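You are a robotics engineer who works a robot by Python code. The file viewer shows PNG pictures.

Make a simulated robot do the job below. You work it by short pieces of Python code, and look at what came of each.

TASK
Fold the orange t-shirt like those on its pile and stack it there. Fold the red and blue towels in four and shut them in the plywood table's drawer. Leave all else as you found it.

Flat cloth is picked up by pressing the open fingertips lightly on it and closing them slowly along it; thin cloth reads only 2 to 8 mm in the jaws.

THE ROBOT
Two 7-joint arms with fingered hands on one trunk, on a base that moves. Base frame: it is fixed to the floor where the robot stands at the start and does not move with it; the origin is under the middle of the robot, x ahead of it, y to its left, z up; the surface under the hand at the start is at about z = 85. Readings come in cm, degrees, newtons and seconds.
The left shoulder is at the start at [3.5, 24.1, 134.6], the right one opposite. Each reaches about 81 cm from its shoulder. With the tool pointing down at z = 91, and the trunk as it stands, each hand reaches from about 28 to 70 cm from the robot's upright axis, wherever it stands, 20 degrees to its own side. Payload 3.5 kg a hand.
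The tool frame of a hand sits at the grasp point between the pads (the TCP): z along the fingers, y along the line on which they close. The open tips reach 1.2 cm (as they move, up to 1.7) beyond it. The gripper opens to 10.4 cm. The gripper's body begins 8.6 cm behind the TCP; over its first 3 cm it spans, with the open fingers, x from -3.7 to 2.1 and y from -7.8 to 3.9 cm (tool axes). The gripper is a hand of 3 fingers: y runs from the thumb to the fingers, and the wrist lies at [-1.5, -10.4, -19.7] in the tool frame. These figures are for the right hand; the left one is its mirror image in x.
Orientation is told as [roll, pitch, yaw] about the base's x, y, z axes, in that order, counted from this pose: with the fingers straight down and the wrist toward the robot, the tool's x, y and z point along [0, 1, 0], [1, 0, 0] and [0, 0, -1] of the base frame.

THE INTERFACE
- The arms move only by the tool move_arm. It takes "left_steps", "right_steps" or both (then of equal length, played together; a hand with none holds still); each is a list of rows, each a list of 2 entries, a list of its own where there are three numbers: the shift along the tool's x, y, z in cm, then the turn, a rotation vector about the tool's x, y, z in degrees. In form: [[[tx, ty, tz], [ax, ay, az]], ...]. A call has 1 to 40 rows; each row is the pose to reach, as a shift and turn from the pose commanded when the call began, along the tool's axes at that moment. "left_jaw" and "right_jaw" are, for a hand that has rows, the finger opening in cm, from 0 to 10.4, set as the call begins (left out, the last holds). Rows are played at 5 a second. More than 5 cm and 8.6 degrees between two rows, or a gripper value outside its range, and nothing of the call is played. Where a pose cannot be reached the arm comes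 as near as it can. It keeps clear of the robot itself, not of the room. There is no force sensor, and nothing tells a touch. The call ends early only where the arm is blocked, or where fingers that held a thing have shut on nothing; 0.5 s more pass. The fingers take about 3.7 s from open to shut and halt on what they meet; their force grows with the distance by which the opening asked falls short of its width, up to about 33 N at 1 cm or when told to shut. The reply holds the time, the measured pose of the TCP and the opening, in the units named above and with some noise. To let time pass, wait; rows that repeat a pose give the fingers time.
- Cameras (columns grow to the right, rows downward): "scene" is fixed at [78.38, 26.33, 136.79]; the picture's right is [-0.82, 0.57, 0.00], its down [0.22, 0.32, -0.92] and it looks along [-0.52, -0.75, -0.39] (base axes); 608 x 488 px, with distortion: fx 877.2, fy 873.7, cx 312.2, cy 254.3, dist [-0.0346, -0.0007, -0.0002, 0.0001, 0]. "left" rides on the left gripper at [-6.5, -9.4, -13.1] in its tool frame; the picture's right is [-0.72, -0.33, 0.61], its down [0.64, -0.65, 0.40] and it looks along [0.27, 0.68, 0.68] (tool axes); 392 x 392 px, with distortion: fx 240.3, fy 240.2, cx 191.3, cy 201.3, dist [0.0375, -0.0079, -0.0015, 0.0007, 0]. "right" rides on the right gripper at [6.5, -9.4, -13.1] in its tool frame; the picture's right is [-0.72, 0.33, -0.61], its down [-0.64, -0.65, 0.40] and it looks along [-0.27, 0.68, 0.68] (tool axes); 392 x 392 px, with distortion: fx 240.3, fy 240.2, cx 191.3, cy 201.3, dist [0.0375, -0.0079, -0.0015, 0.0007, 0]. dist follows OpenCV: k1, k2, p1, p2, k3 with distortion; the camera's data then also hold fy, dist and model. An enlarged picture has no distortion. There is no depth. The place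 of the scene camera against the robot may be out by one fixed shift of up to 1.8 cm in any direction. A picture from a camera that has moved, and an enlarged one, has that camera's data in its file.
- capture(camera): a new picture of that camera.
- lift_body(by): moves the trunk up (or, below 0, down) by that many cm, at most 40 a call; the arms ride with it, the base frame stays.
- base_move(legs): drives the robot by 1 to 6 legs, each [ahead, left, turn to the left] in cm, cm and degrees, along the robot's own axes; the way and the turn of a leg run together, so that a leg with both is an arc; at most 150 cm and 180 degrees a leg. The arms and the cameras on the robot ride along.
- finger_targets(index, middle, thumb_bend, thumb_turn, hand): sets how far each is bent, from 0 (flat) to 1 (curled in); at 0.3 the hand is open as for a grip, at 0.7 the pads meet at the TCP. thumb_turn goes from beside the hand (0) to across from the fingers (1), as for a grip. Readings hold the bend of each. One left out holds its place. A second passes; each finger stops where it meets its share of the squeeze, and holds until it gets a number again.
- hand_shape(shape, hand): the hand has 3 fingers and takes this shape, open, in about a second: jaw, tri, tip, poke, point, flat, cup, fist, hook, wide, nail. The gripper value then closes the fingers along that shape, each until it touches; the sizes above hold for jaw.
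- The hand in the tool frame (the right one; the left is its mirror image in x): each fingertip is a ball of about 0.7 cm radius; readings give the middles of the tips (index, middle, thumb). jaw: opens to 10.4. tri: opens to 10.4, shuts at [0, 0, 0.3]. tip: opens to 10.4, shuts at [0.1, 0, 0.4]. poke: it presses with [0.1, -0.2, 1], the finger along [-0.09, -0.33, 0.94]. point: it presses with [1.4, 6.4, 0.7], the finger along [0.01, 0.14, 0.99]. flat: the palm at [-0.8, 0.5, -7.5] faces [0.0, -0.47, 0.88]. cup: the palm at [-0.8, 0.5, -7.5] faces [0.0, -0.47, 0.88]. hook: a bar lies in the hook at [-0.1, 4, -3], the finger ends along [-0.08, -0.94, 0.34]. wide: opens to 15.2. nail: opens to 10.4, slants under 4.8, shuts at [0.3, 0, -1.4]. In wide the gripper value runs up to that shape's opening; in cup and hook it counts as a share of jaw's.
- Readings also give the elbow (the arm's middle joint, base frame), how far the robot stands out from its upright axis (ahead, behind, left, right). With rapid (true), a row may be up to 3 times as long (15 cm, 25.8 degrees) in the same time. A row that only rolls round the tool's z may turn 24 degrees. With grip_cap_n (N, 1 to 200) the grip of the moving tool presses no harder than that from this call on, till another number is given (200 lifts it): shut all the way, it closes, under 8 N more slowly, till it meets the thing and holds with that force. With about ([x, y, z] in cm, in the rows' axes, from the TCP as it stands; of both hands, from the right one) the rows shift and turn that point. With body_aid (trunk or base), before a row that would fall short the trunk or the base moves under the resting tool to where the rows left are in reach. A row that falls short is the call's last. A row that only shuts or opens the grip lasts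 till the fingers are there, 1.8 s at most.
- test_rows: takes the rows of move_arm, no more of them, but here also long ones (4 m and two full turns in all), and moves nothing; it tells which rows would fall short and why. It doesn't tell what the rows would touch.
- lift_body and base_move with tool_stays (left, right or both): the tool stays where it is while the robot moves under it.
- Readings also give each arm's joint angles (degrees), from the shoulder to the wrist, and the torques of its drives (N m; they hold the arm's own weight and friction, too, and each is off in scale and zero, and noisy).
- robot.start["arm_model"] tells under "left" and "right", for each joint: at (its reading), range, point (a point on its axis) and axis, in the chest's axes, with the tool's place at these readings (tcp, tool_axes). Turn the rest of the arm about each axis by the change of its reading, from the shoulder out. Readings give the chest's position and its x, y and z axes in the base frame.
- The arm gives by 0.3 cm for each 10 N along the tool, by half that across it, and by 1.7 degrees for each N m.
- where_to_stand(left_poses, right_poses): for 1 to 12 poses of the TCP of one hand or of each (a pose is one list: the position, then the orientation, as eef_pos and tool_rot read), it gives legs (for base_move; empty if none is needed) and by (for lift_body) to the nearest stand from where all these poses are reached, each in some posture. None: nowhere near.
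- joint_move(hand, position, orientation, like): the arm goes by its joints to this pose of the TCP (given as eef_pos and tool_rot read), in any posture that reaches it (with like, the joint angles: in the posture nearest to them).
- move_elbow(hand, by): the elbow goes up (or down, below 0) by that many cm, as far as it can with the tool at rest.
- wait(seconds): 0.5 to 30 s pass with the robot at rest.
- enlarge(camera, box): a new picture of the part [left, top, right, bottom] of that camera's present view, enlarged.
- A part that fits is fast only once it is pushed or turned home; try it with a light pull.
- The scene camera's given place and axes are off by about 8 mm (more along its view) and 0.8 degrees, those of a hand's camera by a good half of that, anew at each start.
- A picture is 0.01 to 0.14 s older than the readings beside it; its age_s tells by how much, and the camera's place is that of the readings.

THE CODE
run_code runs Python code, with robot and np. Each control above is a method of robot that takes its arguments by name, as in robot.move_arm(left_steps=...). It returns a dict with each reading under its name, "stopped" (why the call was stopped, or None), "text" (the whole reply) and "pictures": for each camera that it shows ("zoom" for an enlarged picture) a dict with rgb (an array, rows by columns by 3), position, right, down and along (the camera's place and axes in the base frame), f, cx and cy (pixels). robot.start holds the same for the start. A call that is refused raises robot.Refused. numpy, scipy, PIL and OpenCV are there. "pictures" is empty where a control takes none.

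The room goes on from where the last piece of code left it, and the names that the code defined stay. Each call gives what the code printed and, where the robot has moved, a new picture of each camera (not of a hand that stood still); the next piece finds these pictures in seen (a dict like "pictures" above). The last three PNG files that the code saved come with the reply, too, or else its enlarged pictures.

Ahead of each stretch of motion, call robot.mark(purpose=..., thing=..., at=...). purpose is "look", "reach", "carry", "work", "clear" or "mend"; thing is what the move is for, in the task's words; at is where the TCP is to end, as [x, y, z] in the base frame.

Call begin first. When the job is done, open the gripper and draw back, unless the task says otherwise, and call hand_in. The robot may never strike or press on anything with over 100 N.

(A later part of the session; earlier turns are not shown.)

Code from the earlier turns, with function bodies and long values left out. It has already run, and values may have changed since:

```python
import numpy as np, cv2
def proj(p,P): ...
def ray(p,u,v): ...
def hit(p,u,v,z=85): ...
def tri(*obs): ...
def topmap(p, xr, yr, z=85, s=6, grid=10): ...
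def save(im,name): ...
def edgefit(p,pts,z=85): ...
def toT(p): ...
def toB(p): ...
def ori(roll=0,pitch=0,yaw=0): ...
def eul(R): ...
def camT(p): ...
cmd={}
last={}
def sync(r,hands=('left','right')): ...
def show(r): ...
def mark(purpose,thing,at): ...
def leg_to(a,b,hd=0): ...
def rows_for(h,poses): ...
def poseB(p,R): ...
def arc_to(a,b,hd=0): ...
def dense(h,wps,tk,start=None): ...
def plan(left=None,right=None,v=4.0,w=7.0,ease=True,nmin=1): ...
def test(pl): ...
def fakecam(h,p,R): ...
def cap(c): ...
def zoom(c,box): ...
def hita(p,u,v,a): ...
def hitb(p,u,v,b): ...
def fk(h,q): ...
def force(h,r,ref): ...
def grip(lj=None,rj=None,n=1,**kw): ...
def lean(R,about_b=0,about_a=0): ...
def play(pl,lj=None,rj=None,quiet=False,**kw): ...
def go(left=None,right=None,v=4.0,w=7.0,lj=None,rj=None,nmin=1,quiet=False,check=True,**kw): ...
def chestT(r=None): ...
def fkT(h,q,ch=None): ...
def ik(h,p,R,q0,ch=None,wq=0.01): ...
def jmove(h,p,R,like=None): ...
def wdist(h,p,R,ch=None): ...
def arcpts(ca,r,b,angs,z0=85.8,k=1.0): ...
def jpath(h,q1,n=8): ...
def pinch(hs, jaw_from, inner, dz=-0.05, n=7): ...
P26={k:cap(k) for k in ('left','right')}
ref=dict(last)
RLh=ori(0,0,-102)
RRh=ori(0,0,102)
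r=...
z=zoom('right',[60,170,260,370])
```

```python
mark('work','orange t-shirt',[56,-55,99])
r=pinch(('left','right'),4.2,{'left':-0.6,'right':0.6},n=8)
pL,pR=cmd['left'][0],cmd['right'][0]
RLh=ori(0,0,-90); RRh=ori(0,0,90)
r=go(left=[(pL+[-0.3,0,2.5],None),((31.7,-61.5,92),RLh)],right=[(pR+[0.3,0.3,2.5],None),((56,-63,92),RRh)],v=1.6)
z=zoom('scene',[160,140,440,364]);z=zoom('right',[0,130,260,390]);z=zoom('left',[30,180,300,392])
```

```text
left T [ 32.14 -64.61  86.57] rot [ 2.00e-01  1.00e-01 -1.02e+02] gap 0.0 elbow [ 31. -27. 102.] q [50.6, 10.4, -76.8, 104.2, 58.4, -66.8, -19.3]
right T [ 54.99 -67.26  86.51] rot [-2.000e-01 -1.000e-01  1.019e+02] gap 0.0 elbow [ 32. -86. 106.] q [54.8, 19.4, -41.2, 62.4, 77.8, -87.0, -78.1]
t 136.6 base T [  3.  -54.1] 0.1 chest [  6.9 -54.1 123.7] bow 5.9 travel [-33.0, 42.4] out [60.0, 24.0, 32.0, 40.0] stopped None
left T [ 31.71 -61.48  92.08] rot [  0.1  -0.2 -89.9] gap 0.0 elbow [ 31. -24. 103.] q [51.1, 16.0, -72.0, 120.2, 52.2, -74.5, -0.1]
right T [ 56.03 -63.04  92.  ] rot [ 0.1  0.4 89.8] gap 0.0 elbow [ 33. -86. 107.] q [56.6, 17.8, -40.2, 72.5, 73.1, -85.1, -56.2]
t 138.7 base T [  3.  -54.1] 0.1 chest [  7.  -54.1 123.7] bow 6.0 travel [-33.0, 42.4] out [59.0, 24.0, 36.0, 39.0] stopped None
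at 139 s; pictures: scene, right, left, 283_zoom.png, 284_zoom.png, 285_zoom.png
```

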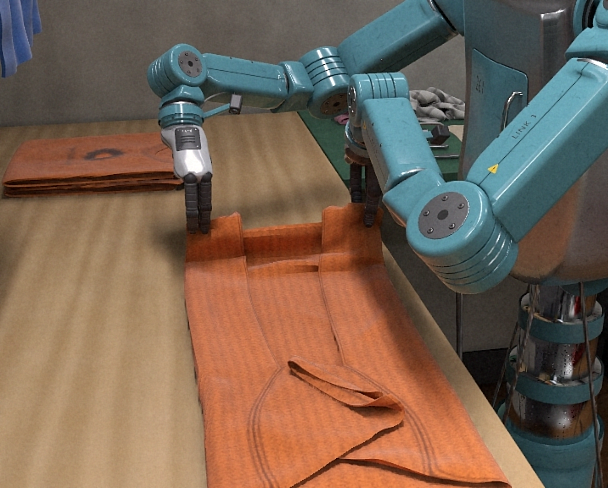

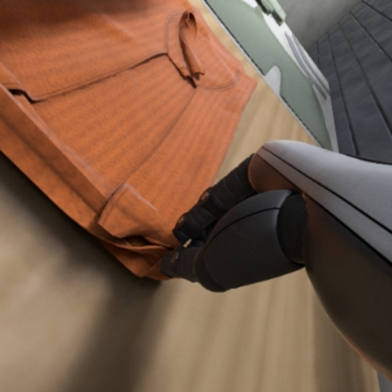

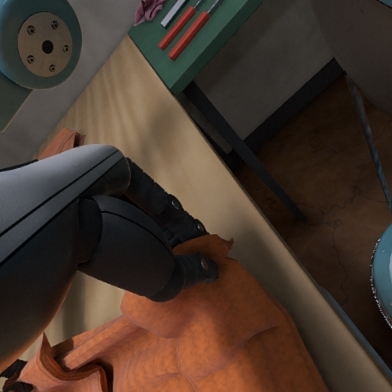

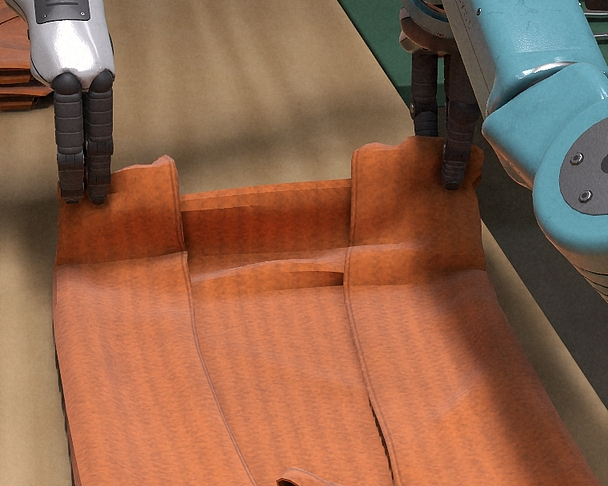

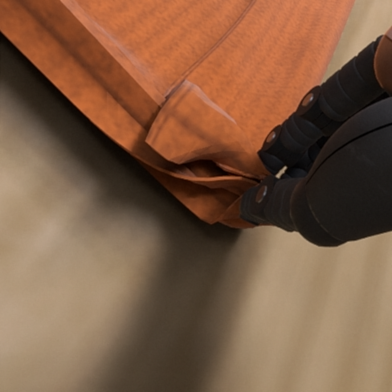

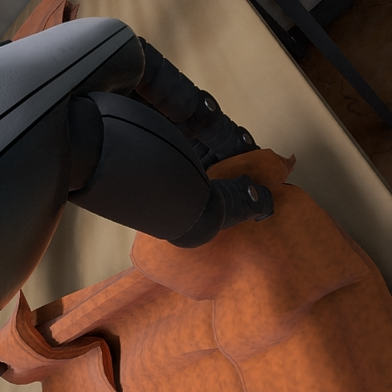

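```python
P27={k:cap(k) for k in ('left','right')}
mark('work','orange t-shirt',[56,-39,112])
RRh=ori(0,0,76)
r=go(left=[((31.9,-39.6,112.0),ori(0,-8,-90))],right=[((56.3,-39.6,112.0),RRh)],v=3.2)
if not r.get('bad'):
    r=robot.base_move(legs=[arc_to(3,-19,0)],tool_stays='both'); sync(r); show(r); print(r['text'].split('right_elbow')[1][-420:])
S28=cap('scene'); P28={k:cap(k) for k in ('left','right')}
save(topmap(P28['right'],(20,70),(-45,10),z=85.6,s=14,grid=5),'m_right.png')
```

```text
left T [ 31.9  -39.56 111.95] rot [  0.   -7.8 -89.9] gap 0.0 elbow [ 24.  -5. 115.] q [58.4, 59.9, -29.3, 139.8, 111.1, -77.6, -15.0]
right T [ 56.29 -39.61 111.89] rot [ 0.1  0.1 75.8] gap 0.0 elbow [ 38. -71. 124.] q [93.6, -9.3, -63.7, 51.5, 82.6, -74.0, -18.7]
t 141.9 base T [  3.  -54.1] 0.1 chest [  7.1 -54.1 123.6] bow 6.0 travel [-33.0, 42.4] out [58.0, 24.0, 57.0, 30.0] stopped None
left T [ 31.8  -39.55 111.97] rot [  0.   -8.1 -90.4] gap 0.0 elbow [ 38.  -2. 118.] q [82.2, -8.0, -66.5, 104.3, 69.0, -74.2, 16.2]
right T [ 56.26 -39.69 111.87] rot [ 0.   0.4 75.4] gap 0.0 elbow [ 33. -61. 119.] q [82.3, 41.4, -50.9, 82.7, 97.9, -88.9, -36.5]
t 149.7 base T [  3.4 -19.1] -0.4 chest [  7.3 -18.8 123.6] bow 6.0 travel [-33.0, 42.4] out [58.0, 24.0, 30.0, 50.0] stopped None
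: [4.5, -69.4, 119.4]
trunk travel left (down, up): [-33.0, 42.4]
robot x, y, heading: [-4.75, -18.84, -24.7]
stands out: [58.0, 24.0, 30.0, 50.0]
chest position: [-1.11, -20.15, 123.6]
chest axes: [[0.9019, -0.419, -0.1046], [0.4214, 0.9069, 0.0002], [0.0948, -0.0442, 0.9945]]
at 151 s; pictures: scene, right, left, m_right.png
```

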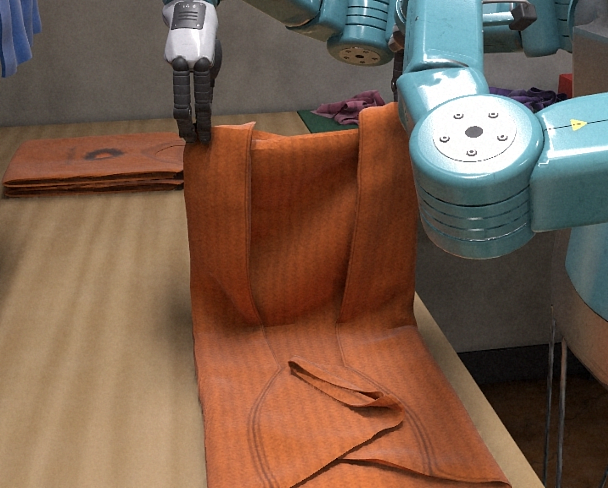

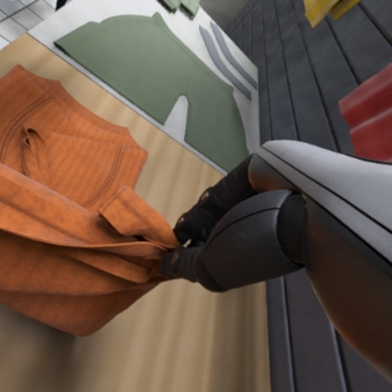

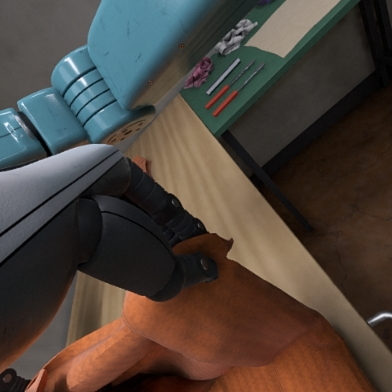

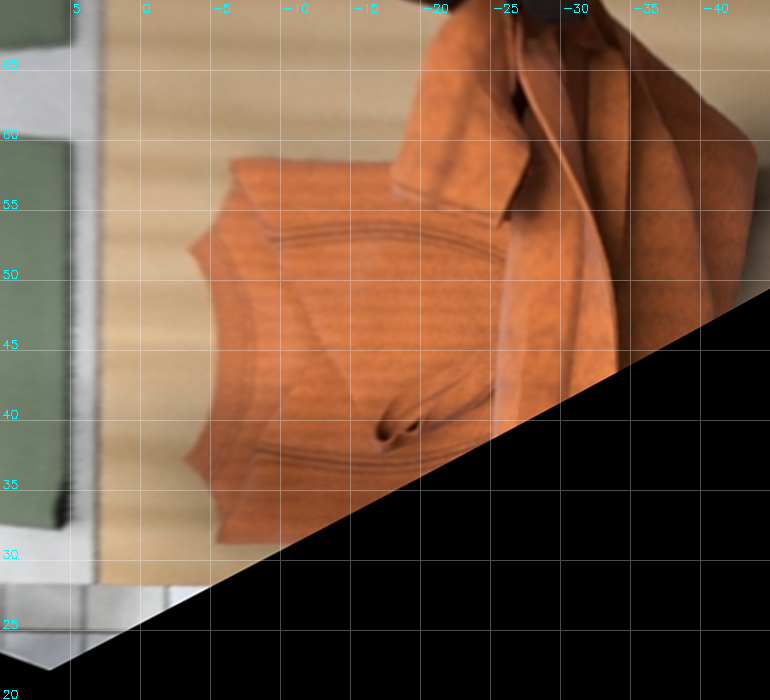

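```python
mark('work','orange t-shirt',[57.2,-15.5,90.3])
Lw=[((32.2,-33,106.8),ori(0,-16,-90)),((32.5,-26,100.2),ori(0,-24,-90)),((32.7,-19.5,93.9),ori(0,-32,-90)),((32.8,-15.3,90.4),ori(0,-38,-90))]
Rw=[((56.6,-33.2,106.8),ori(0,4,76)),((56.9,-26.3,100.2),ori(0,8,76)),((57.1,-19.9,93.9),ori(0,12,76)),((57.2,-15.8,90.4),ori(0,15,76))]
r=go(left=Lw,right=Rw,v=2.6)
S29=cap('scene'); P29={k:cap(k) for k in ('left','right')}
save(topmap(P29['right'],(20,70),(-45,10),z=86,s=14,grid=5),'m_right.png')
save(topmap(P29['left'],(20,70),(-50,5),z=86,s=14,grid=5),'m_left.png')
```

```text
left T [ 32.77 -15.29  90.37] rot [ -0.3 -38.  -89.6] gap 0.0 elbow [ 20.  28. 106.] q [33.4, 54.4, -67.6, 119.1, 122.6, -27.3, -83.0]
right T [ 57.19 -15.76  90.42] rot [-0.1 14.7 76.1] gap 0.0 elbow [ 37. -41. 113.] q [73.9, 0.2, -71.2, 54.2, 71.7, -71.4, -28.3]
t 153.8 base T [  3.4 -19.1] -0.4 chest [  7.3 -18.8 123.6] bow 6.0 travel [-33.0, 42.4] out [60.0, 24.0, 54.0, 30.0] stopped None
at 156 s; pictures: scene, right, left, m_right.png, m_left.png
```

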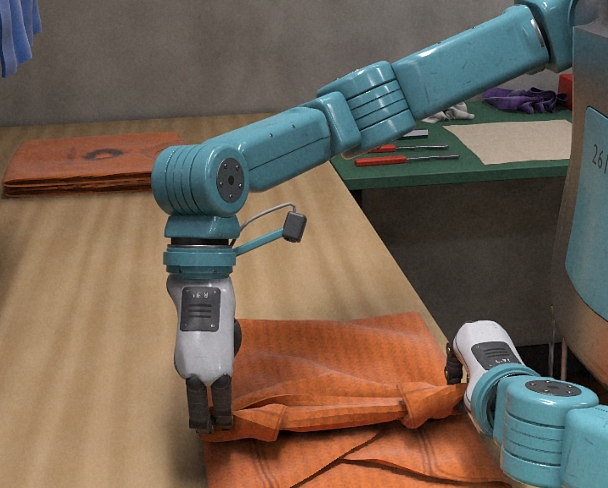

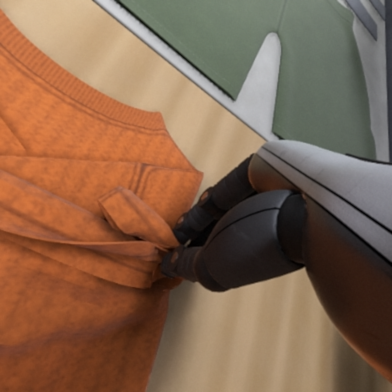

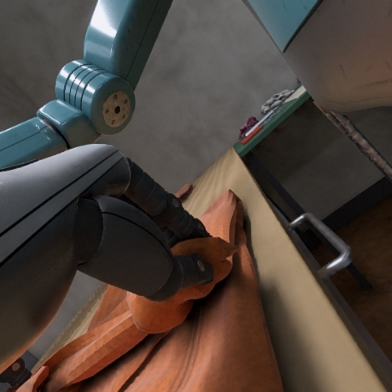

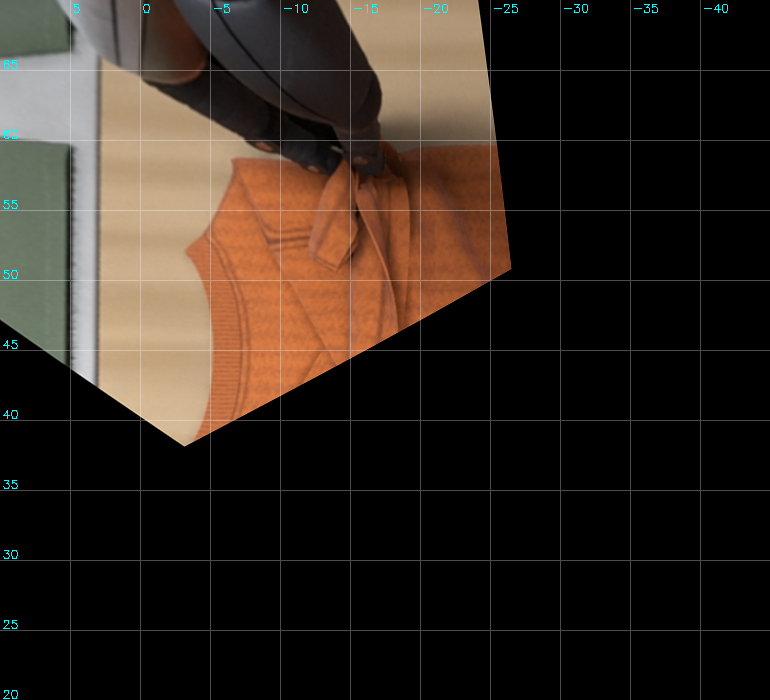

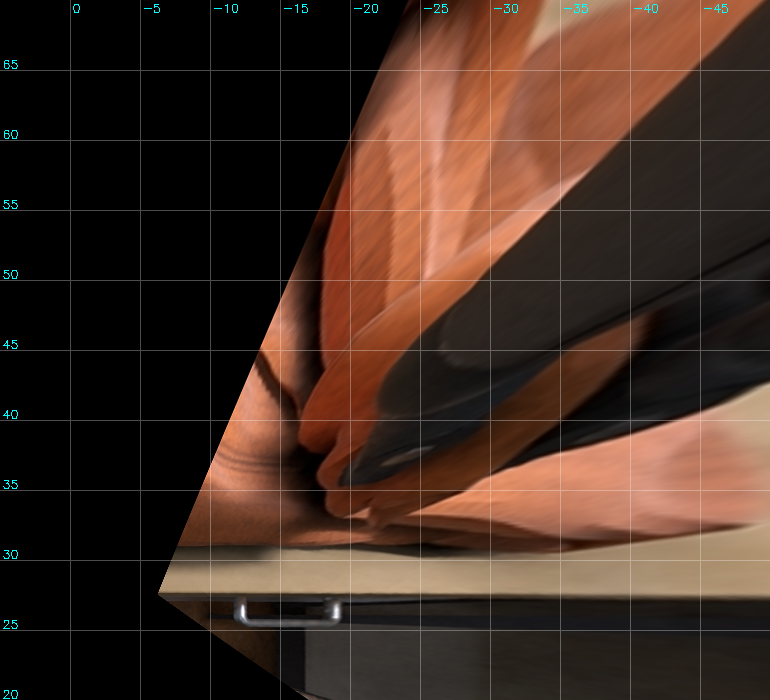

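```python
for z in (86,87,88): print(z,[hit(S29,*q,z).round(1) for q in [(240,320),(330,319),(418,312)]])
print('near corner',tri((S29,418,312),(P29['left'],231,190)))
print('ref near shoulder corner scene',hit(S29,513,487,85.6),' seam',hit(S29,435,474,86))
z=zoom('scene',[190,280,520,488])
```

```text
86 [array([ 51.7, -41.3,  86. ]), array([ 40.6, -39.6,  86. ]), array([ 29.1, -39.4,  86. ])]
87 [array([ 51.9, -39.4,  87. ]), array([ 41. , -37.7,  87. ]), array([ 29.8, -37.5,  87. ])]
88 [array([ 52. , -37.5,  88. ]), array([ 41.3, -35.8,  88. ]), array([ 30.4, -35.6,  88. ])]
near corner (array([ 30.60653404, -35.10439926,  88.19537822]), [0.1, 0.1])
ref near shoulder corner scene [30.63355871 -4.42019719 85.6       ]  seam [37.25428235 -7.10721486 86.        ]
at 159 s; pictures: 302_zoom.png
```

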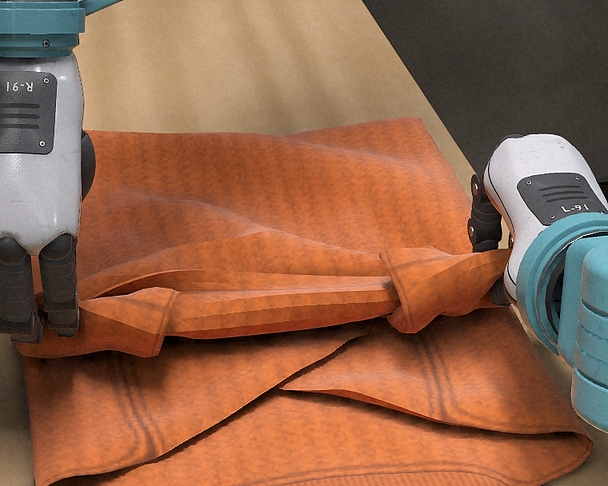

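```python
mark('work','orange t-shirt',[57.2,-13.6,89.2])
r=go(left=[((32.7,-13.0,89.2),ori(0,-40,-90))],right=[((57.3,-13.5,89.2),ori(0,15,76))],v=1.2,quiet=True)
mark('clear','orange t-shirt',[57,-14,98])
r=go(left=[((32.7,-12.7,89.4),None),((32.6,-11.5,91),None),((33,-12,98),ori(0,-20,-75))],right=[((57.3,-13.2,89.4),None),((57.4,-12.5,91),None),((56,-14,98),ori(0,0,72))],v=1.6,w=6,lj=3.4,rj=3.4)
S30=cap('scene'); P30={k:cap(k) for k in ('left','right')}
z=zoom('scene',[190,280,520,488]); save(z['rgb'],'z.png')
save(topmap(S30,(20,70),(-50,5),z=87,s=14,grid=5),'m_scene.png')
```

```text
Traceback (most recent call last):
  File "code74", line 5, in <module>
    r=go(left=[((32.7,-12.7,89.4),None),((32.6,-11.5,91),None),((33,-12,98),ori(0,-20,-75))],right=[((57.3,-13.2,89.4),None),((57.4,-12.5,91),None),((56,-14,98),ori(0,0,72))],v=1.6,w=6,lj=3.4,rj=3.4)
  File "code33", line 22, in go
    if not t.startswith('every'): raise RuntimeError(t)
                                  ^^^^^^^^^^^^^^^^^^^^^
RuntimeError: left hand would fall short: row 8 (row 8: joint 4 at its end (1 is at the shoulder); short by 0.3 cm and 1.0 degrees; the last pose is in reach with the trunk moved by 5.0 cm; with body_aid the robot looks for a place from which the rows are in reach)
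left fingertips at the last pose, as now bent (base frame): [[24.4, -24.6, 97.6], [26.0, -25.3, 97.6], [25.8, -23.5, 97.3]]
right fingertips at the last pose, as now bent (base frame): [[45.3, -34.9, 97.5], [46.5, -36.1, 97.5], [44.7, -36.5, 97.6]]
at 162 s; pictures: scene, right, left
```

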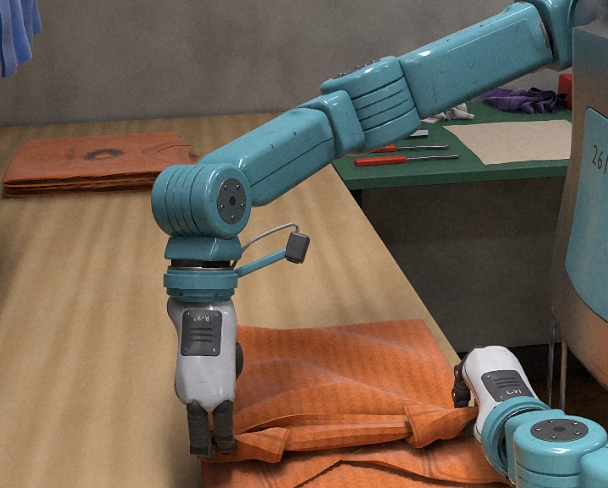

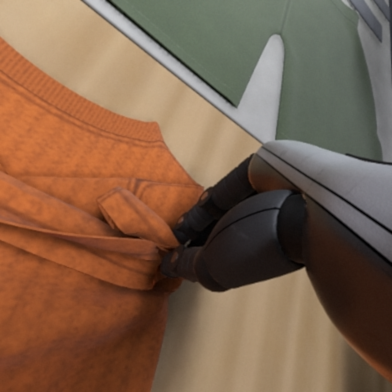

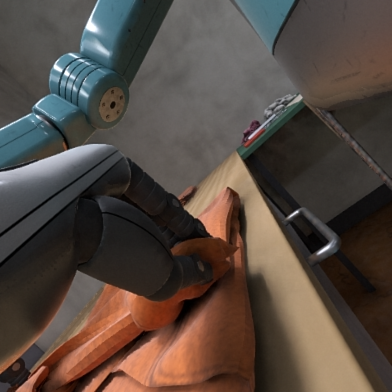

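```python
r=go(left=[((32.7,-12.7,89.4),None),((32.8,-11.3,91),None),((38,-11,98),ori(0,-20,-82))],right=[((57.3,-13.2,89.4),None),((57.4,-12.5,91),None),((56,-16,98),ori(0,0,72))],v=1.6,w=6,lj=3.4,rj=3.4)
S30=cap('scene'); P30={k:cap(k) for k in ('left','right')}
z=zoom('scene',[190,280,520,488]); save(z['rgb'],'z.png')
save(topmap(S30,(20,70),(-50,5),z=87,s=14,grid=5),'m_scene.png')
```

```text
left T [ 38.03 -10.96  97.99] rot [ -0.2 -20.2 -82.1] gap 3.63 elbow [ 24.  30. 115.] q [62.5, 61.8, -75.4, 130.2, 91.1, -34.1, -27.0]
right T [ 55.98 -15.98  98.03] rot [-0.1 -0.1 72. ] gap 3.56 elbow [ 38. -49. 116.] q [80.7, 16.4, -77.5, 79.1, 82.5, -58.7, -14.2]
t 165.9 base T [  3.4 -19.1] -0.4 chest [  7.3 -18.8 123.6] bow 6.0 travel [-33.0, 42.4] out [57.0, 24.0, 56.0, 37.0] stopped None
at 166 s; pictures: scene, right, left, z.png, m_scene.png
```

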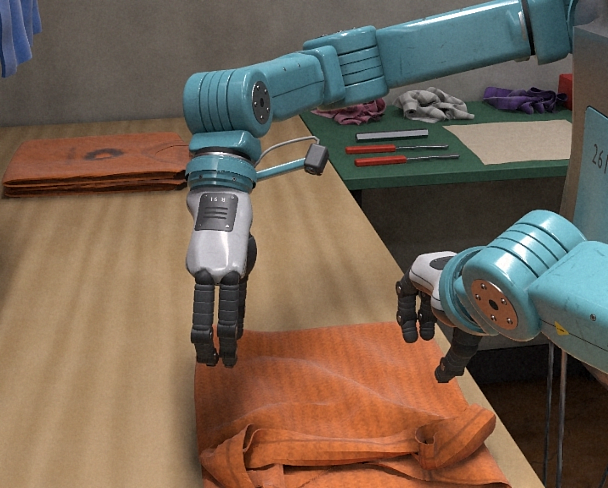

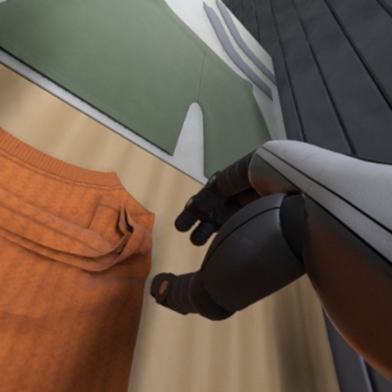

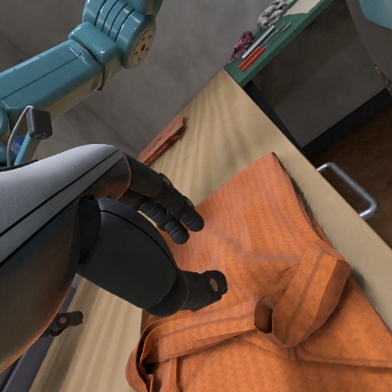

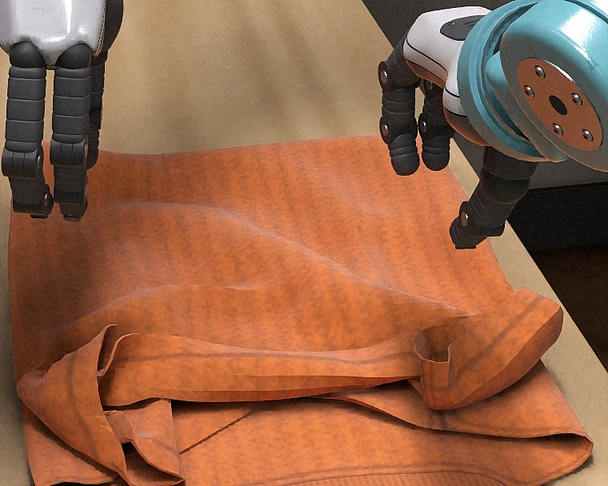

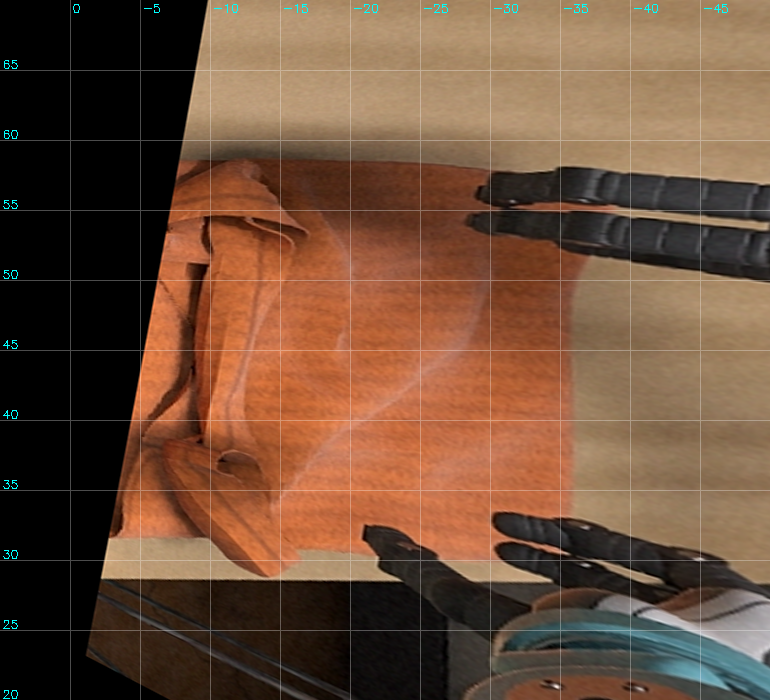

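```python
ZR=zoom('right',[0,140,190,330]); ZL=zoom('left',[210,215,385,390]); ZL2=zoom('left',[110,280,222,392])
save(np.hstack([cv2.resize(ZR['rgb'],(784,784)),cv2.resize(ZL['rgb'],(784,784))]),'a.png')
save(np.hstack([topmap(P30['right'],(25,65),(-30,2),z=88,s=18,grid=5),topmap(P30['left'],(25,65),(-30,2),z=88,s=18,grid=5)]),'m.png')
ZS=zoom('scene',[190,390,312,488]); ZS2=zoom('scene',[398,390,520,488]); save(np.hstack([ZS['rgb'],ZS2['rgb']]),'b.png')
```

```text
at 166 s; pictures: a.png, m.png, b.png
```

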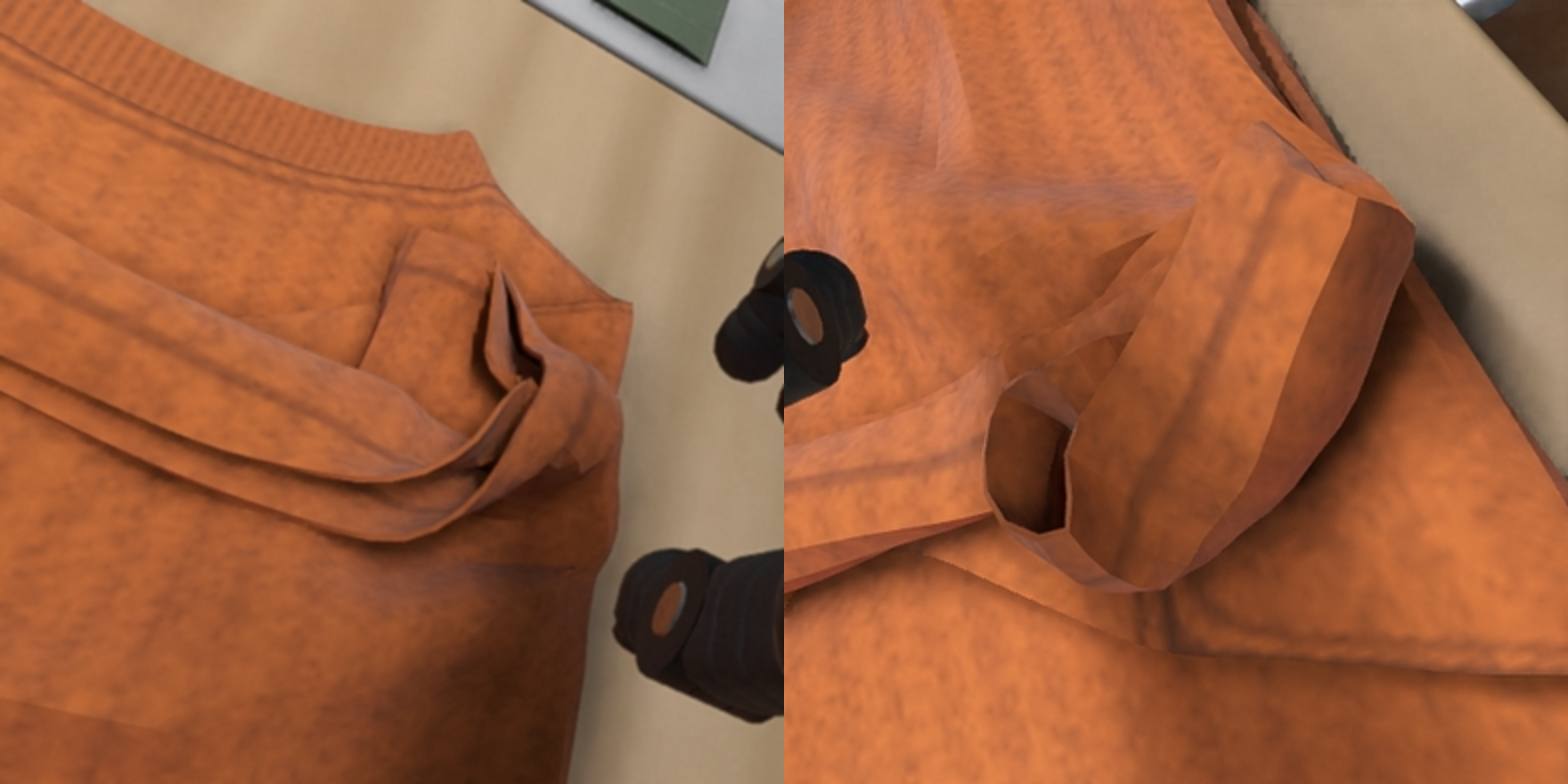

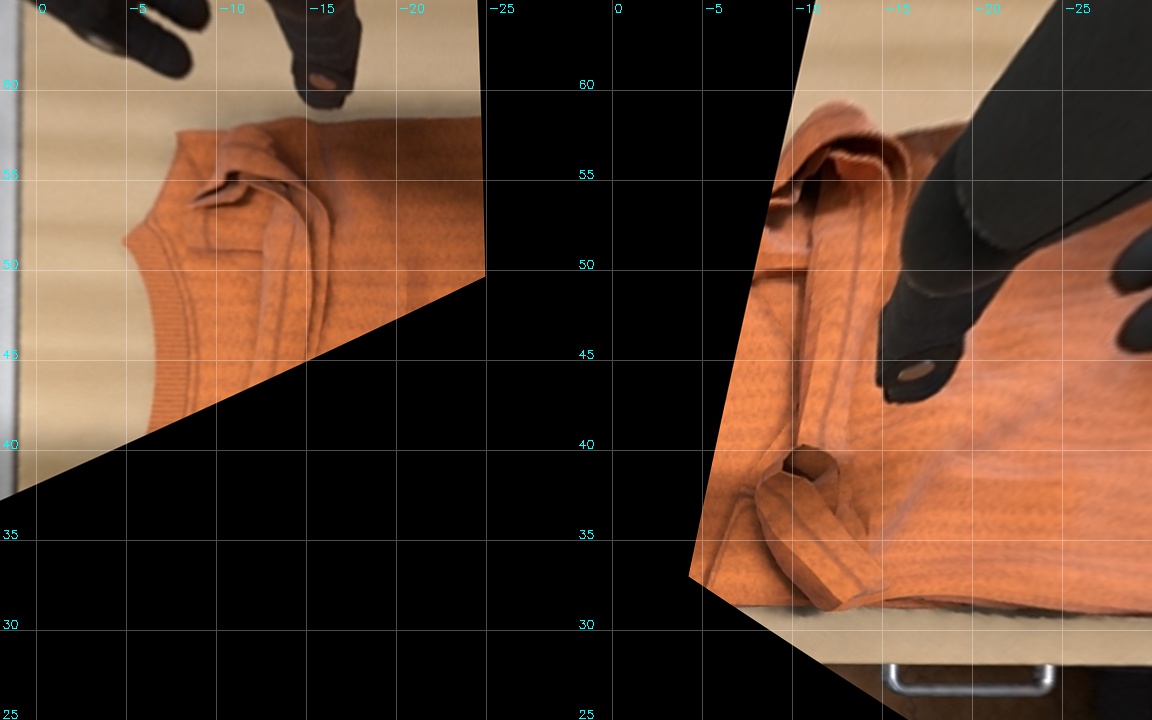

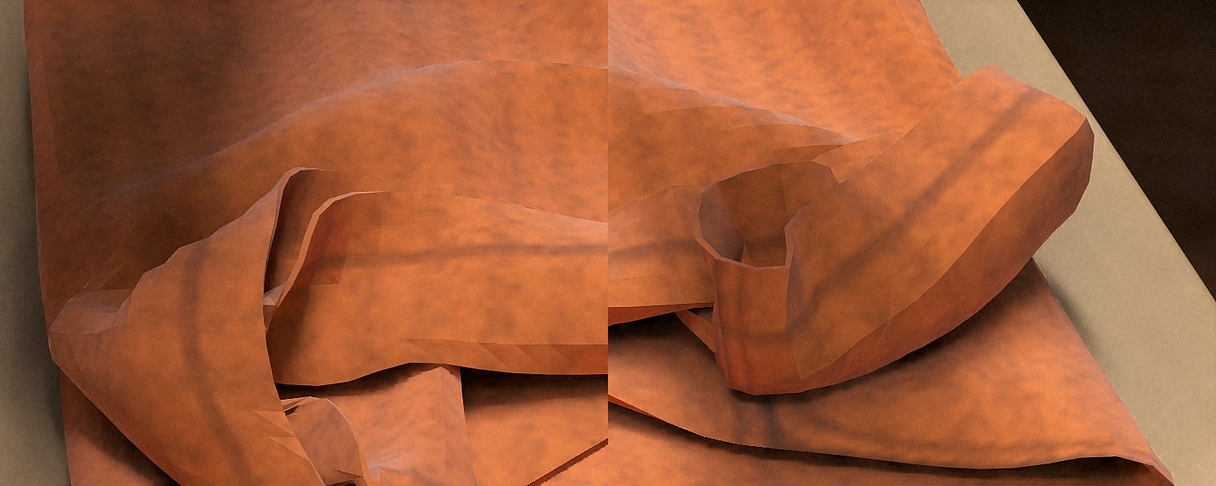

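```python
print('near corner',tri((ZL,239,61),(ZS2,390,67)),tri((ZL,314,113),(ZS2,484,122)),tri((ZL,141,263),(ZS2,179,267)))
print('far edge',tri((ZR,205,269),(ZS,297,169)),tri((ZR,200,241),(ZS,335,196)))
for z in (87,88,89,90,91): print(z,hit(ZL,239,61,z).round(1),hit(ZS2,390,67,z).round(1),'|',hit(ZR,205,269,z).round(1),hit(ZS,297,169,z).round(1),'| top layer',hit(ZR,296,285,z).round(1))
```

```text
near corner (array([ 31.71209381, -12.97602383,  89.87957433]), [0.57, 0.57]) (array([ 30.71818176, -10.12784726,  90.01303901]), [0.3, 0.3]) (array([37.68998346, -8.05184579, 89.35129376]), [0.62, 0.62])
far edge (array([ 53.51466733, -15.91334431,  87.68701502]), [0.06, 0.06]) (array([ 52.89300033, -14.76671831,  87.74229166]), [0.05, 0.05])
87 [ 32.4 -16.1  87. ] [ 29.9 -16.3  87. ] | [ 53.8 -15.7  87. ] [ 53.4 -16.9  87. ] | top layer [ 58.6 -15.2  87. ]
88 [ 32.3 -15.3  88. ] [ 30.5 -14.9  88. ] | [ 53.5 -16.   88. ] [ 53.5 -15.4  88. ] | top layer [ 58.1 -15.5  88. ]
89 [ 32.2 -14.4  89. ] [ 31.1 -13.4  89. ] | [ 53.2 -16.3  89. ] [ 53.7 -14.   89. ] | top layer [ 57.6 -15.8  89. ]
90 [ 32.  -13.5  90. ] [ 31.7 -11.9  90. ] | [ 52.9 -16.6  90. ] [ 53.8 -12.5  90. ] | top layer [ 57.1 -16.2  90. ]
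91 [ 31.9 -12.7  91. ] [ 32.3 -10.5  91. ] | [ 52.6 -16.9  91. ] [ 53.9 -11.   91. ] | top layer [ 56.7 -16.5  91. ]
at 166 s; pictures: none, as the robot has not moved
```

```python
mark('mend','orange t-shirt',[53.2,-15.4,88.1])
RLm=ori(0,10,-90); RRm=ori(0,-12,85)
r=go(left=[((33,-13.5,93.5),RLm),((32.9,-13.1,89.4),RLm)],right=[((53.3,-16,92),RRm),((53.2,-15.5,88.15),RRm)],v=2,lj=3.8,rj=3.8)
z=zoom('left',[130,170,330,370]);z=zoom('right',[60,170,260,370]);z=zoom('scene',[190,340,520,488])
```

```text
left T [ 32.9  -13.11  89.38] rot [ -0.1   9.7 -89.8] gap 3.88 elbow [ 32.  22. 111.] q [67.3, 38.9, -88.3, 129.0, 62.3, -64.0, 0.3]
right T [ 53.23 -15.47  88.13] rot [  0.  -11.8  84.8] gap 3.88 elbow [ 34. -50. 108.] q [64.2, 18.4, -74.0, 74.3, 93.4, -47.7, -47.1]
t 167.9 base T [  3.4 -19.1] -0.4 chest [  7.3 -18.8 123.6] bow 6.0 travel [-33.0, 42.4] out [56.0, 24.0, 47.0, 38.0] stopped None
at 169 s; pictures: scene, right, left, 321_zoom.png, 322_zoom.png, 323_zoom.png
```

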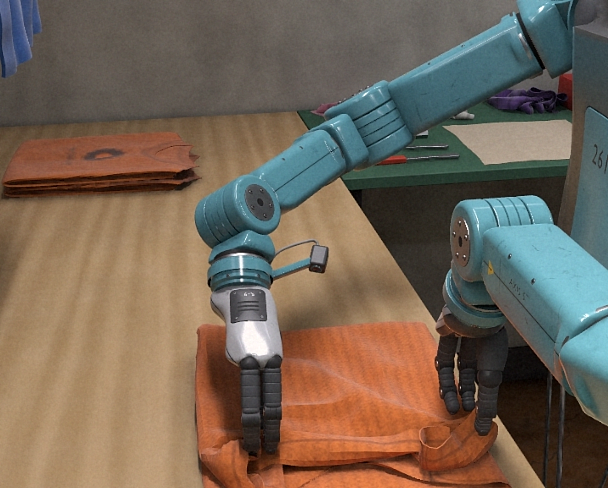

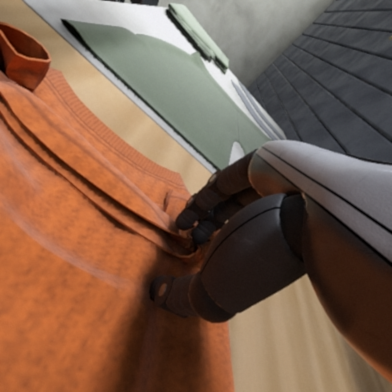

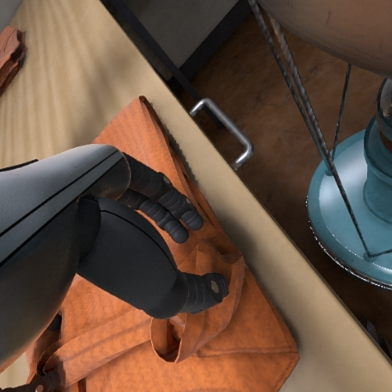

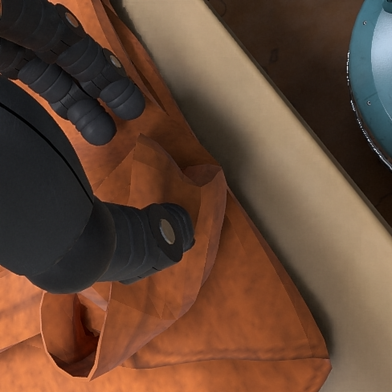

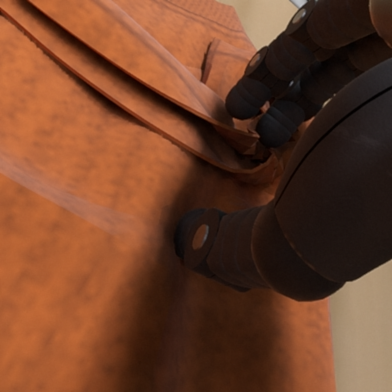

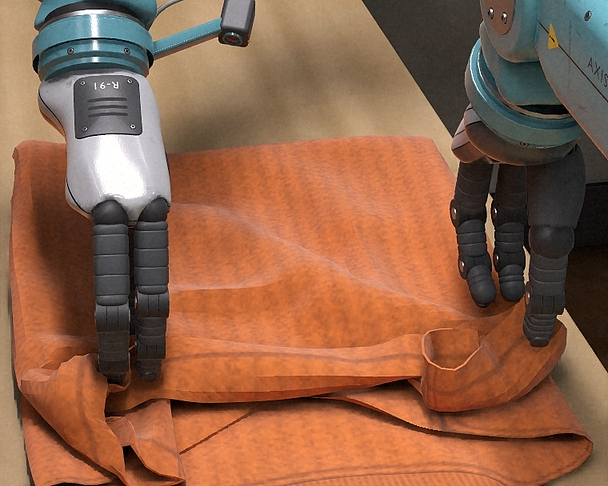

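```python
pl={}
for h,inn,dz in (('left',-0.6,-0.9),('right',0.5,-0.35)):
    p,R=cmd[h]; d=R[:,1].copy(); d[2]=0; d=inn*d*3.8/2
    pl[h]=[(p+d*min(1,(i+1)/6)+np.array([0,0,dz])*min(1,(i+1)/2),R) for i in range(8)]
mark('mend','orange t-shirt',[53.5,-10,90.3])
r=play(pl,0,0,quiet=True)
r=go(left=[((32.8,-11.4,90.3),ori(0,0,-90)),((32.7,-9.8,90.6),ori(0,-12,-90))],right=[((53.4,-13.2,89.9),ori(0,-4,83)),((53.6,-10.8,90.4),ori(0,6,80))],v=1.2,w=5)
z=zoom('left',[130,170,330,370]);z=zoom('right',[0,130,260,390]);z=zoom('scene',[190,340,520,488])
```

```text
left T [32.67 -9.78 90.64] rot [  0.2 -12.2 -90.2] gap 0.0 elbow [ 24.  30. 114.] q [60.7, 60.7, -86.7, 131.4, 80.9, -35.1, -29.8]
right T [ 53.64 -10.75  90.45] rot [-0.2  6.2 80. ] gap 0.0 elbow [ 38. -42. 114.] q [76.3, 3.1, -82.6, 65.1, 80.9, -58.4, -22.9]
t 173.2 base T [  3.4 -19.1] -0.4 chest [  7.3 -18.8 123.6] bow 6.0 travel [-33.0, 42.4] out [56.0, 24.0, 55.0, 30.0] stopped None
at 174 s; pictures: scene, right, left, 328_zoom.png, 329_zoom.png, 330_zoom.png
```

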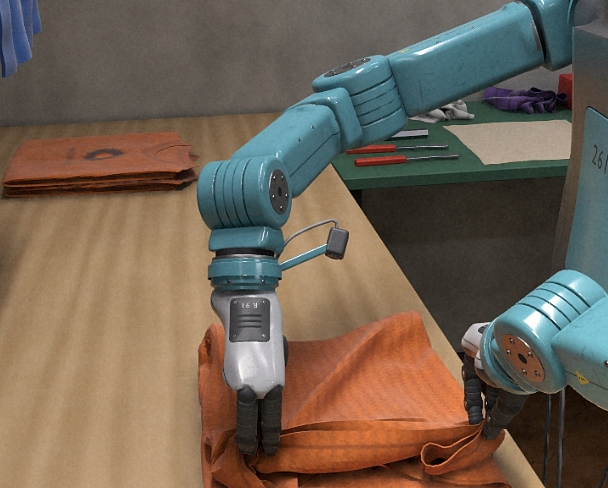

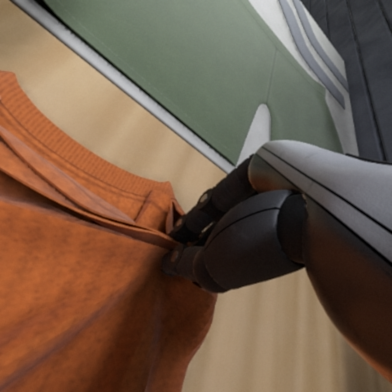

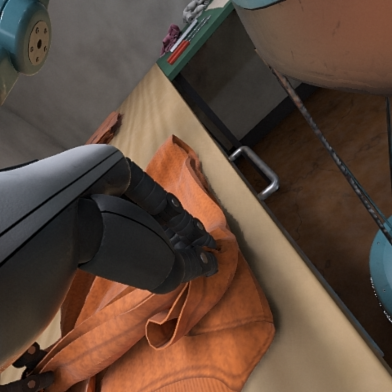

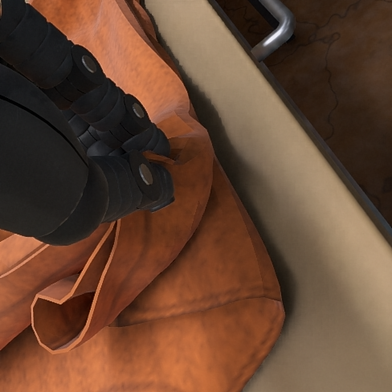

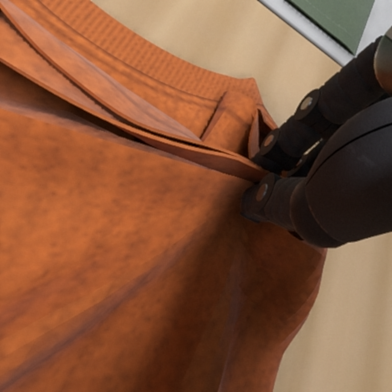

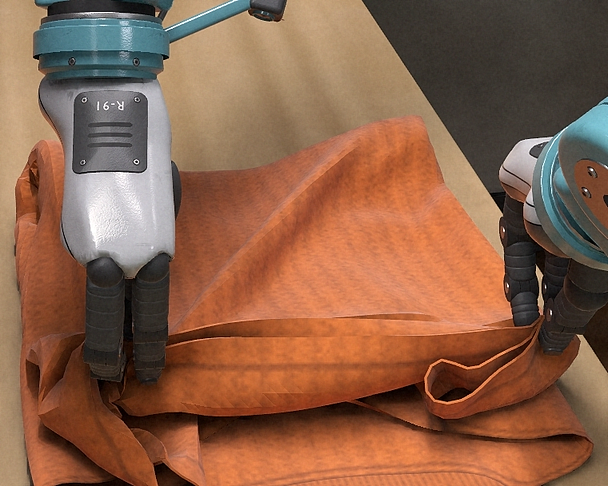

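```python
mark('mend','orange t-shirt',[53.3,-17,89.2])
r=go(right=[((53.3,-17.2,89.3),ori(0,-6,84))],left=[((32.7,-11,90.6),None)],v=1.5,quiet=True)
r=go(right=[((53.3,-17.1,89.4),None),((53.3,-16.6,90.2),None),((53.3,-15.5,93),ori(0,-4,84))],v=1.0,rj=3.2)
z=zoom('left',[130,100,390,360]);z=zoom('right',[0,130,260,390]);z=zoom('scene',[190,290,520,488])
```

```text
left T [ 32.72 -10.98  90.62] rot [  0.2 -12.  -90.2] gap 0.0 elbow [ 25.  29. 113.] q [60.6, 58.2, -86.6, 131.1, 77.7, -35.8, -26.0]
right T [ 53.29 -15.4   93.  ] rot [-0.1 -4.1 84. ] gap 3.32 elbow [ 36. -49. 112.] q [73.2, 17.4, -77.1, 78.6, 88.1, -54.8, -32.5]
t 177.3 base T [  3.4 -19.1] -0.4 chest [  7.3 -18.8 123.6] bow 6.0 travel [-33.0, 42.4] out [56.0, 24.0, 54.0, 37.0] stopped None
at 178 s; pictures: scene, right, left, 336_zoom.png, 337_zoom.png, 338_zoom.png
```

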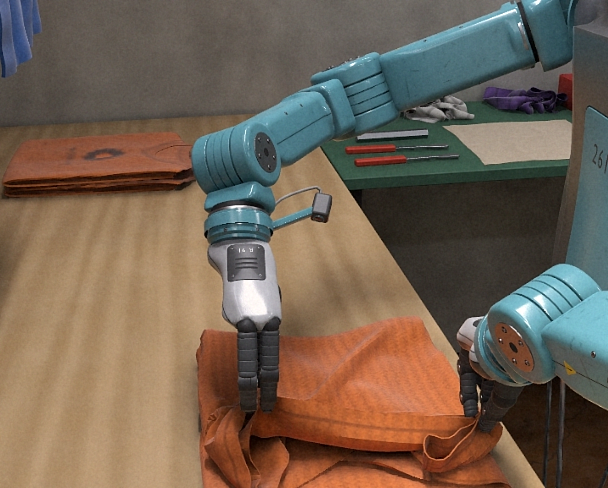

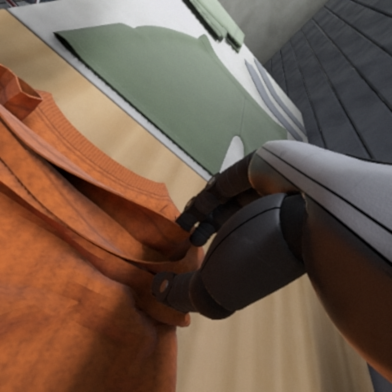

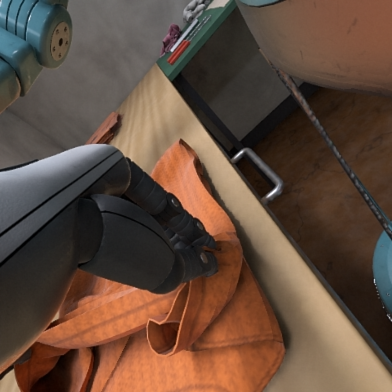

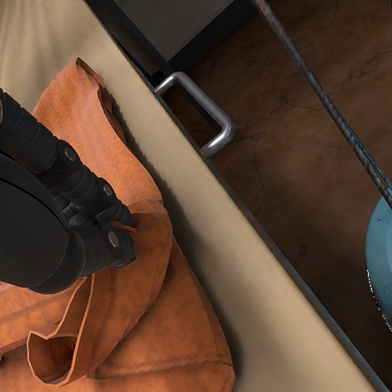

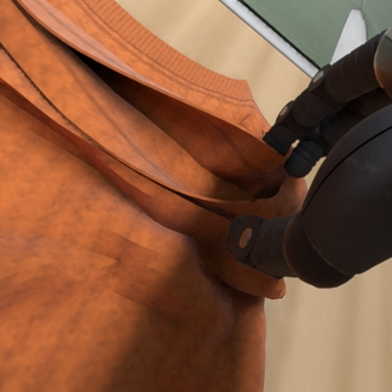

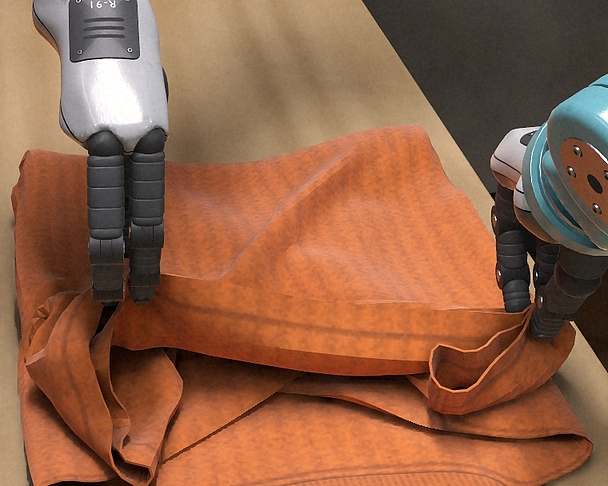

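```python
mark('mend','orange t-shirt',[54,-22,100])
p,R=cmd['right']
r=play({'right':[(p+np.array([0,0,-1.0])*min(1,(i+1)/3),R) for i in range(8)]},None,0,quiet=True)
r=go(left=[((32.5,-13.5,94.5),ori(0,-6,-90)),((32.3,-20,101),ori(0,0,-90))],right=[((53.8,-16,95),ori(0,-2,82)),((54.2,-20.5,101),ori(0,0,80))],v=2)
z=zoom('left',[60,100,390,390]);z=zoom('right',[0,130,260,390]);z=zoom('scene',[170,200,520,488])
```

```text
left T [ 32.29 -20.   101.04] rot [ -0.    0.1 -89.9] gap 0.0 elbow [ 36.  18. 116.] q [79.7, 30.8, -80.1, 132.9, 73.5, -64.2, 11.7]
right T [ 54.21 -20.49 101.03] rot [-0.  -0.1 80.2] gap 0.0 elbow [ 37. -53. 117.] q [82.4, 24.3, -74.8, 85.6, 91.4, -64.0, -24.5]
t 182.3 base T [  3.4 -19.1] -0.4 chest [  7.3 -18.8 123.6] bow 6.0 travel [-33.0, 42.4] out [56.0, 24.0, 43.0, 41.0] stopped None
at 184 s; pictures: scene, right, left, 343_zoom.png, 344_zoom.png, 345_zoom.png
```

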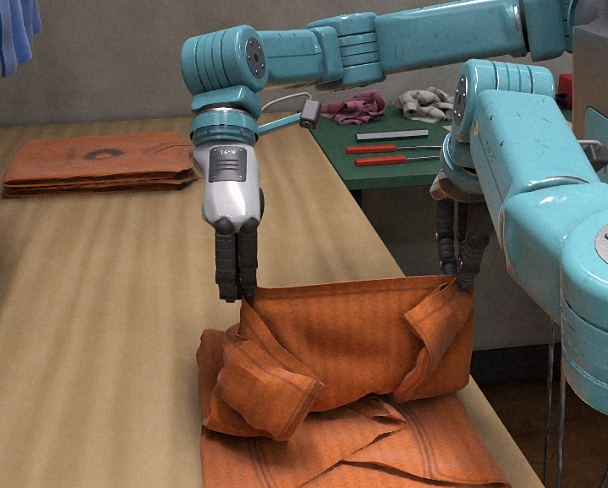

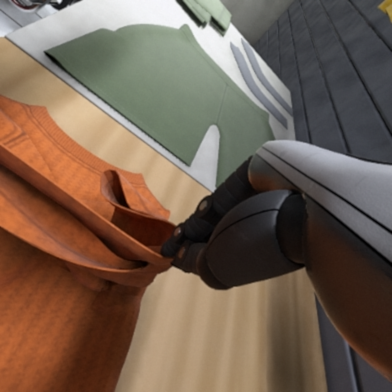

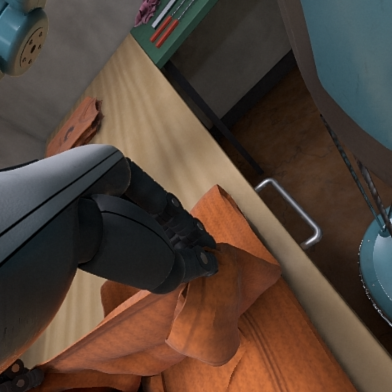

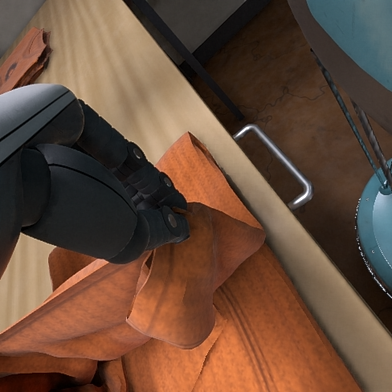

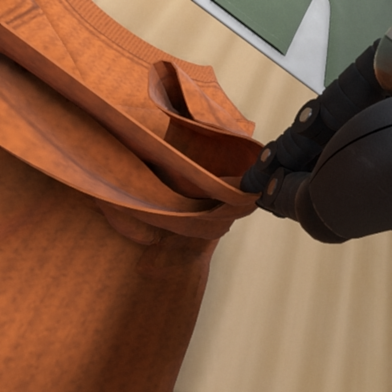

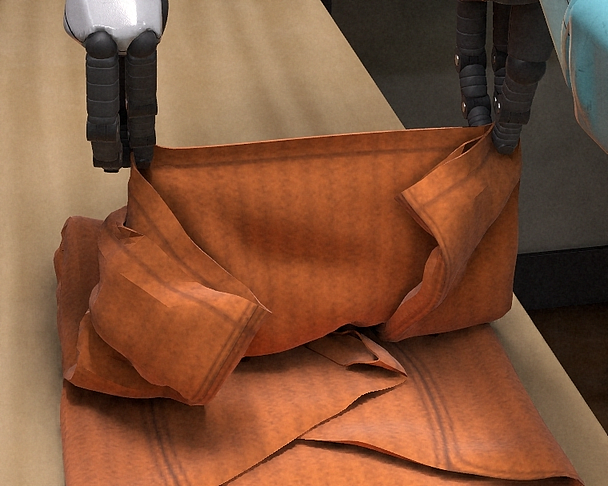

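```python
mark('mend','orange t-shirt',[53.8,-39,117])
r=go(left=[((32.0,-39,116.5),ori(0,-8,-90))],right=[((53.8,-39,116.5),ori(0,0,78))],v=3)
z=zoom('right',[0,130,260,390]);z=zoom('scene',[130,60,520,372])
```

```text
left T [ 31.94 -38.93 116.49] rot [ -0.1  -7.8 -90.1] gap 0.0 elbow [ 39.   0. 127.] q [101.1, -3.4, -72.8, 102.3, 84.6, -62.7, 19.9]
right T [ 53.75 -38.99 116.51] rot [-0.3 -0.  77.9] gap 0.0 elbow [ 32. -63. 124.] q [94.8, 45.9, -62.9, 86.2, 109.4, -85.9, -34.7]
t 187.1 base T [  3.4 -19.1] -0.4 chest [  7.3 -18.8 123.5] bow 6.0 travel [-33.0, 42.4] out [56.0, 24.0, 30.0, 51.0] stopped None
at 188 s; pictures: scene, right, left, 349_zoom.png, 350_zoom.png
```

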